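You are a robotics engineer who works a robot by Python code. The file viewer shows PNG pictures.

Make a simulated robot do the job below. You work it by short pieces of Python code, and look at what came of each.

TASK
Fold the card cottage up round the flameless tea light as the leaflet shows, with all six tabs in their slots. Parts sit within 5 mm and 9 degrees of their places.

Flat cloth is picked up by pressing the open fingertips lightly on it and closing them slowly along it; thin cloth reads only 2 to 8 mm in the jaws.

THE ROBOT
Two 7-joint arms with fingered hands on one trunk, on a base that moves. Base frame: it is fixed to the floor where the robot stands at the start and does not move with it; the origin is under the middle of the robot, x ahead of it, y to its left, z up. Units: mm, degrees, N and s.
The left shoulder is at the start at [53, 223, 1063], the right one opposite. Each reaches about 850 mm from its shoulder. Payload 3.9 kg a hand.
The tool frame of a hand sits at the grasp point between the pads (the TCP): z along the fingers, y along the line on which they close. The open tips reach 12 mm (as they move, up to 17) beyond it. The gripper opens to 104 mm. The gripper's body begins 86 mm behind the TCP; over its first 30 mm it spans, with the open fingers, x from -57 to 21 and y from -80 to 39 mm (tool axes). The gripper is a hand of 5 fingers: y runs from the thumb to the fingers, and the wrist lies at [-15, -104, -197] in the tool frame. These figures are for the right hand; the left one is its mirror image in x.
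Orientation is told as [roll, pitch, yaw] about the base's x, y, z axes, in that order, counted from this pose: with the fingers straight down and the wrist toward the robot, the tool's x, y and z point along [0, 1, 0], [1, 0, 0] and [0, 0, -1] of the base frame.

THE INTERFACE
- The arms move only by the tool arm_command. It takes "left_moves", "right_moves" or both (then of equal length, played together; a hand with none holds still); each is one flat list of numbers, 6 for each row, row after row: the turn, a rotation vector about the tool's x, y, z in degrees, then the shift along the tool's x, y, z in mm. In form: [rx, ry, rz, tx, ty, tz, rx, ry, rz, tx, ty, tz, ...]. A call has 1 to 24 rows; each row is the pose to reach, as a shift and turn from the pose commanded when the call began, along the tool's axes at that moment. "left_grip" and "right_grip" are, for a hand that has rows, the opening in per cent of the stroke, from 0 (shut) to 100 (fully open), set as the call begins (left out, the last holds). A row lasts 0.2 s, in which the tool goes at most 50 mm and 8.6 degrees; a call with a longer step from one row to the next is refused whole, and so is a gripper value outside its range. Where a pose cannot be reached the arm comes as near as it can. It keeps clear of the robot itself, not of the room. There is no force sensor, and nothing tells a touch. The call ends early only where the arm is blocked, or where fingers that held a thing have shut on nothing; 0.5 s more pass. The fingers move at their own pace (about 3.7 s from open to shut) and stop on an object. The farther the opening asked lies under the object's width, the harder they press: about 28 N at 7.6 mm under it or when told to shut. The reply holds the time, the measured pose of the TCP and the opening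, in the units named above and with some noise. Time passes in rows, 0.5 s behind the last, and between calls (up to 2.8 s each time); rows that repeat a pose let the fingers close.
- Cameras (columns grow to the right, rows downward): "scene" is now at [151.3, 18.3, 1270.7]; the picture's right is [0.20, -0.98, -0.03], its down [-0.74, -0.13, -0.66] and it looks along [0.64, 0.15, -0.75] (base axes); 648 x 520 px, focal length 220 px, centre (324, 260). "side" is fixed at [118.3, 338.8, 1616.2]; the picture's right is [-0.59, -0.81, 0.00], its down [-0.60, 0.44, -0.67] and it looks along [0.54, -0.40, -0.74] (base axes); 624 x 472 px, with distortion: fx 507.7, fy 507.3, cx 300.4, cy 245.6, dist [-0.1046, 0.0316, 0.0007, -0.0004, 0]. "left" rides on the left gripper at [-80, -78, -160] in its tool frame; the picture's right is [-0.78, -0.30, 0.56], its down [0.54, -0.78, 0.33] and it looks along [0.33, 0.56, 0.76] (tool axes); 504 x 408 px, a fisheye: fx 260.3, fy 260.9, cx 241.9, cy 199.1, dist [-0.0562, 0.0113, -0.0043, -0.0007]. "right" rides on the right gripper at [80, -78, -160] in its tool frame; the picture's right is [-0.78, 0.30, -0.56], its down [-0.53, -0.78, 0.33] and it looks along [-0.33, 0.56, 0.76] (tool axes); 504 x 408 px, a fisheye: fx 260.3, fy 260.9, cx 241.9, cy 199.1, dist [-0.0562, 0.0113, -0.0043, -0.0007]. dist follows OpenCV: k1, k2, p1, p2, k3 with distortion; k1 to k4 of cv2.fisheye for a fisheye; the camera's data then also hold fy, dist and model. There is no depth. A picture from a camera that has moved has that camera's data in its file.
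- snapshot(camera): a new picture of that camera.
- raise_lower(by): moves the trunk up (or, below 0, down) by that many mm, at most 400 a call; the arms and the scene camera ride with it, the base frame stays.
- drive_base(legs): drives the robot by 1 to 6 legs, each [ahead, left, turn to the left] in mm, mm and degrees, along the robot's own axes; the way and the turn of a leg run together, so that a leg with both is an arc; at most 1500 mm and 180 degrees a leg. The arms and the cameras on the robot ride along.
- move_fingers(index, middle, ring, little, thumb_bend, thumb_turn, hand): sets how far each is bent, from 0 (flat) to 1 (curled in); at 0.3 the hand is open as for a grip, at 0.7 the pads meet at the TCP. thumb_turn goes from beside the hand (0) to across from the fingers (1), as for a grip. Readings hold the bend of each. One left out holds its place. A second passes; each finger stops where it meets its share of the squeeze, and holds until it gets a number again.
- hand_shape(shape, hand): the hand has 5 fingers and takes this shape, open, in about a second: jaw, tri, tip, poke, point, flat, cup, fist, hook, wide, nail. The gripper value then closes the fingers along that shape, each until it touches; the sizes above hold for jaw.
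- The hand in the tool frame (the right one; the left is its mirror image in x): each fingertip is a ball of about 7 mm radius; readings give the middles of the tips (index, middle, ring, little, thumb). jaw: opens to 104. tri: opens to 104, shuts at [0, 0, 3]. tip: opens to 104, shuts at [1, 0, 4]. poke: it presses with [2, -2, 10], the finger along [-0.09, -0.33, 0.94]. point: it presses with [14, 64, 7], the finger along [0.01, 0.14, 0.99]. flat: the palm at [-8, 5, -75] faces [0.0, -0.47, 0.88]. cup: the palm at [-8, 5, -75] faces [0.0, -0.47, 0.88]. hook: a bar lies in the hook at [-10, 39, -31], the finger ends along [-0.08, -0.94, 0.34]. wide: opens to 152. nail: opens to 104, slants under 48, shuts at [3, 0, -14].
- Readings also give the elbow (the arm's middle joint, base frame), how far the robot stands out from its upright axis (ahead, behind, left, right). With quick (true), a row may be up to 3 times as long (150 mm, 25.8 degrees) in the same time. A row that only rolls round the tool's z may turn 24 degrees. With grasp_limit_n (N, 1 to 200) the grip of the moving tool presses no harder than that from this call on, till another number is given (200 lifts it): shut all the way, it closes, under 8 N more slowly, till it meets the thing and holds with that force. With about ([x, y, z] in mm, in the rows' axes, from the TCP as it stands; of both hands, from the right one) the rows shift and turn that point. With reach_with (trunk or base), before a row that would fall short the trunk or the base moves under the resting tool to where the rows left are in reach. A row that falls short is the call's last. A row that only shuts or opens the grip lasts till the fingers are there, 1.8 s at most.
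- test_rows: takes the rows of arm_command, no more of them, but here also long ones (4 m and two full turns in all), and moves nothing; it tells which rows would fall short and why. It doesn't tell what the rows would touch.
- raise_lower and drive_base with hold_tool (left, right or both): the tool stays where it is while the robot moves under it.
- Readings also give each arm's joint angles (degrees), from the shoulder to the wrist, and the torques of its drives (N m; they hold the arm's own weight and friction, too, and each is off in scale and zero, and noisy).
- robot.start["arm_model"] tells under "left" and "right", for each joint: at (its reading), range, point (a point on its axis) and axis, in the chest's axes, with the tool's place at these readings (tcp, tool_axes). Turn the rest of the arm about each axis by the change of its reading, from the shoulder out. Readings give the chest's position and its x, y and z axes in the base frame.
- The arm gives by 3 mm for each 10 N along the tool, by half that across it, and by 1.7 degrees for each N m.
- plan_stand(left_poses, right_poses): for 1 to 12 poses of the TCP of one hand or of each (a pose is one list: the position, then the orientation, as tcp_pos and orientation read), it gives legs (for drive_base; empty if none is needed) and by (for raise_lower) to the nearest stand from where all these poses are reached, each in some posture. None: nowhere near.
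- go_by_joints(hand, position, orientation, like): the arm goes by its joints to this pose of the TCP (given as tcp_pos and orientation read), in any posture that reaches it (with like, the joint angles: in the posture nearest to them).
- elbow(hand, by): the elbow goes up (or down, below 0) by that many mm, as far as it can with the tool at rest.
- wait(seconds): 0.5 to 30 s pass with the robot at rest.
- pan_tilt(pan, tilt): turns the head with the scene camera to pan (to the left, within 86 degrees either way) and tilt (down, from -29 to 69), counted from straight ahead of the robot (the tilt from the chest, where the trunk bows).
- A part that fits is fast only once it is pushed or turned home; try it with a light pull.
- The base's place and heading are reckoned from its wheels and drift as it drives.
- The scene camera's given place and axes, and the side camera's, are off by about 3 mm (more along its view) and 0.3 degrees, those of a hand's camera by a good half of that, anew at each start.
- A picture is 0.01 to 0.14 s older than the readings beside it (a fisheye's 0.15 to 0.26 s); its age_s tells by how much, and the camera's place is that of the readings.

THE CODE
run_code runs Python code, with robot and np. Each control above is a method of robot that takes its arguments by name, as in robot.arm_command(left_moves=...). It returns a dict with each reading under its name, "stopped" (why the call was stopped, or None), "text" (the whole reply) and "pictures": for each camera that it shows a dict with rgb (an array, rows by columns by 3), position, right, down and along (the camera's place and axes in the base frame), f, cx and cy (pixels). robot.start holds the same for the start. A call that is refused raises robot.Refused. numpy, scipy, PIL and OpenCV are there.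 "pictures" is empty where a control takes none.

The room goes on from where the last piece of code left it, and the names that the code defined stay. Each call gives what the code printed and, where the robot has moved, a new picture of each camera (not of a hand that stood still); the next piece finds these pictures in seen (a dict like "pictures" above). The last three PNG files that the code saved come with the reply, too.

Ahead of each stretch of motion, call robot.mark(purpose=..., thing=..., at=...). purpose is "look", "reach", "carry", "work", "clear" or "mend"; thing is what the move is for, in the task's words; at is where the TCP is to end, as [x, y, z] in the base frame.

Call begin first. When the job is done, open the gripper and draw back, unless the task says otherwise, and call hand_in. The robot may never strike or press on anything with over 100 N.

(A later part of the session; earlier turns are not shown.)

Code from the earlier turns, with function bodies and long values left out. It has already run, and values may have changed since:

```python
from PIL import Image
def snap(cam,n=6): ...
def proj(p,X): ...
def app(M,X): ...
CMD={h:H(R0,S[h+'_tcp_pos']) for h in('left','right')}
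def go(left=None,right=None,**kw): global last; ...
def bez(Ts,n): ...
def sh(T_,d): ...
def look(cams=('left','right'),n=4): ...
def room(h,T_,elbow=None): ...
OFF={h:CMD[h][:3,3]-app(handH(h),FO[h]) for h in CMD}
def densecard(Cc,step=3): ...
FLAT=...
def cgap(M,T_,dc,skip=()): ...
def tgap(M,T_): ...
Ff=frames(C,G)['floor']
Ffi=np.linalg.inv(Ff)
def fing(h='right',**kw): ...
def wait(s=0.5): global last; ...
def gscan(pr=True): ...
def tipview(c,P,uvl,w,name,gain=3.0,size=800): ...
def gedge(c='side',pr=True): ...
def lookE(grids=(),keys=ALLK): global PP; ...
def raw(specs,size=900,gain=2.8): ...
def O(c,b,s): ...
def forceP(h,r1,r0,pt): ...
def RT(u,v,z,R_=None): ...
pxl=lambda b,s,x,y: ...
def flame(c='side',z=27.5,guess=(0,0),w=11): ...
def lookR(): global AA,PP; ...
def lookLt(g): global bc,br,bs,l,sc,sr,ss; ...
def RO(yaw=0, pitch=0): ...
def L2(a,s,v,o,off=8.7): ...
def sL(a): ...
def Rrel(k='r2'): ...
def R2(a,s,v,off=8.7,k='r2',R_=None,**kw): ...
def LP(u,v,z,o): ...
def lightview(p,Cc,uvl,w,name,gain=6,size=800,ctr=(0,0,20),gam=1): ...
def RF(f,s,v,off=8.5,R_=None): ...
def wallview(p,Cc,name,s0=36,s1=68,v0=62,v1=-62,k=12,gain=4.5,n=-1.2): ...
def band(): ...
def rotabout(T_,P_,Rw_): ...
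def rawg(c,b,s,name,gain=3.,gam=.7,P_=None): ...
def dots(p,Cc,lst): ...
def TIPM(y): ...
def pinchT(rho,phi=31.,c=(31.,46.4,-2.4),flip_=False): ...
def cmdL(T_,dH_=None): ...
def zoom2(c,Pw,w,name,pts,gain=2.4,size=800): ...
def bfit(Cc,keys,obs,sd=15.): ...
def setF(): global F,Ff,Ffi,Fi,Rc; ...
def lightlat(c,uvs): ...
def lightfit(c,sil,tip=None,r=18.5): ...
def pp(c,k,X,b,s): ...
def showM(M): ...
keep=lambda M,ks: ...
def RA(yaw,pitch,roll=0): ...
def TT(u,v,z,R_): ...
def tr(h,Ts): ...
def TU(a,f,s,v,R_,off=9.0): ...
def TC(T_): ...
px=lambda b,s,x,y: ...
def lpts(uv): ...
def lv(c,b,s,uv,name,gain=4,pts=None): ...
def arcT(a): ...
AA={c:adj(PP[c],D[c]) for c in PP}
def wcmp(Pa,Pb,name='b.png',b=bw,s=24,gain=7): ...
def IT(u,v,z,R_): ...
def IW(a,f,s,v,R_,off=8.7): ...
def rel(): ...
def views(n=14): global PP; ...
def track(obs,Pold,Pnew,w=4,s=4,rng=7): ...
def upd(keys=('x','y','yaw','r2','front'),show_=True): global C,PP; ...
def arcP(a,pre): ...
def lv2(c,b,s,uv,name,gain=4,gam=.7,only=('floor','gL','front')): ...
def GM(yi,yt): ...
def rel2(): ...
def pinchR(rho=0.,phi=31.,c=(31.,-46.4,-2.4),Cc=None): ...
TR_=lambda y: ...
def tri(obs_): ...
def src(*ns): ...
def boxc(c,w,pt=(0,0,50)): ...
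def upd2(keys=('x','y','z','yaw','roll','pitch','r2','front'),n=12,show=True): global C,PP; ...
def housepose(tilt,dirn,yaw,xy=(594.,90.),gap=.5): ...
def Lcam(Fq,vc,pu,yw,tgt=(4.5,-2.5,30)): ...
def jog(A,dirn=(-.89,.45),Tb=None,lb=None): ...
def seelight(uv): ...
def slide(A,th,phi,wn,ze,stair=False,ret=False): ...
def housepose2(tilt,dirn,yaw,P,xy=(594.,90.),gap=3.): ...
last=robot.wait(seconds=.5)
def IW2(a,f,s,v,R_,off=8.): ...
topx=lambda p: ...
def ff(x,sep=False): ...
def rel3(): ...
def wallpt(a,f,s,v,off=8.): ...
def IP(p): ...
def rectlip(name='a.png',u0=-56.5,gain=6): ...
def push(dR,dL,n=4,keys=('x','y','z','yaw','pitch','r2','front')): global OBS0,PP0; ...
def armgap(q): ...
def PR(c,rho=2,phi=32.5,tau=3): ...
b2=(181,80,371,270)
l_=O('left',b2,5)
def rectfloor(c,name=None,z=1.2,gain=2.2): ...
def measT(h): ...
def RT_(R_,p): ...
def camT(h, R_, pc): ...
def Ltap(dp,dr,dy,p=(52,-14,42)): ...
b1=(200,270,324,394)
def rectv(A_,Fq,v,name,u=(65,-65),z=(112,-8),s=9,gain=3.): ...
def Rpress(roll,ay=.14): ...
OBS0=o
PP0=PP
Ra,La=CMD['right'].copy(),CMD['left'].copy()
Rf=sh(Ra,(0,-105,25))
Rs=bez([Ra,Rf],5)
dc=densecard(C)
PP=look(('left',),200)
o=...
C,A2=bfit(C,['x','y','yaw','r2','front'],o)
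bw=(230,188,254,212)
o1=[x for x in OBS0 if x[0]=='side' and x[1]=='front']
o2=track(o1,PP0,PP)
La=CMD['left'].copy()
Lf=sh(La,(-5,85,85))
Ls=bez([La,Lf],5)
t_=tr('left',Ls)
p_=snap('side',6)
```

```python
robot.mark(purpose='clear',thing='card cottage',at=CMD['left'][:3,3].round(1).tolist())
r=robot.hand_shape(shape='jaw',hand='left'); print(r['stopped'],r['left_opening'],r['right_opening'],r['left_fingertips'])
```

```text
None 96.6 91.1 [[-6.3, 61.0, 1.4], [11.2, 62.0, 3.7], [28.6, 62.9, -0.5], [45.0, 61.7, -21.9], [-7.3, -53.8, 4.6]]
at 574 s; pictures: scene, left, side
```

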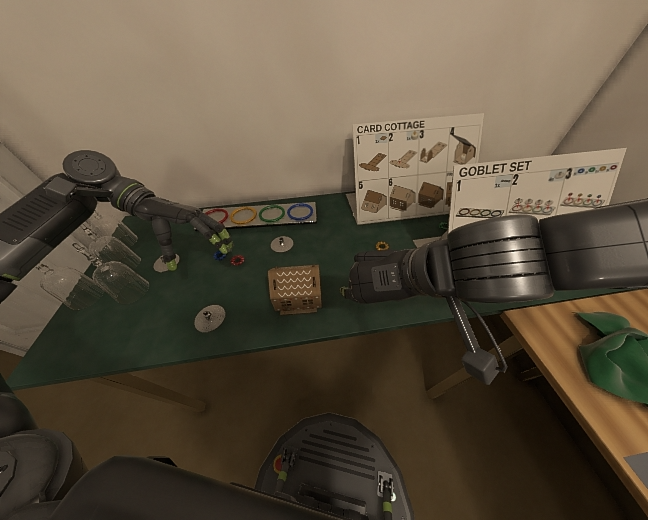

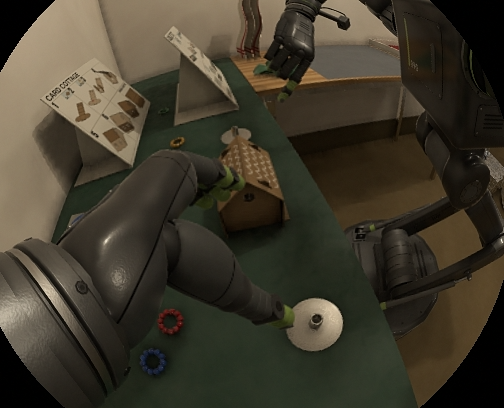

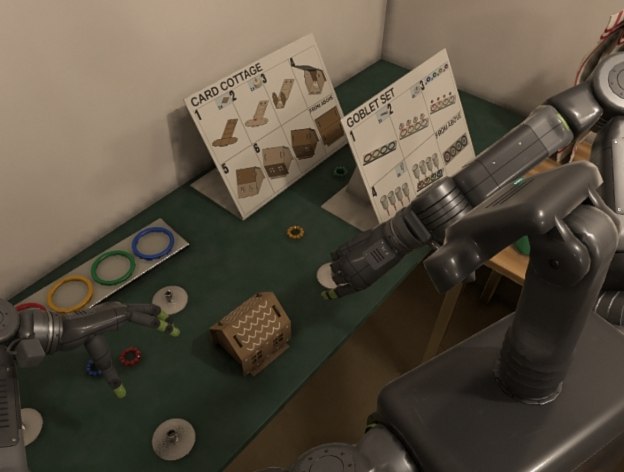

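Request:
hand_in()

```text
Handed in.
```

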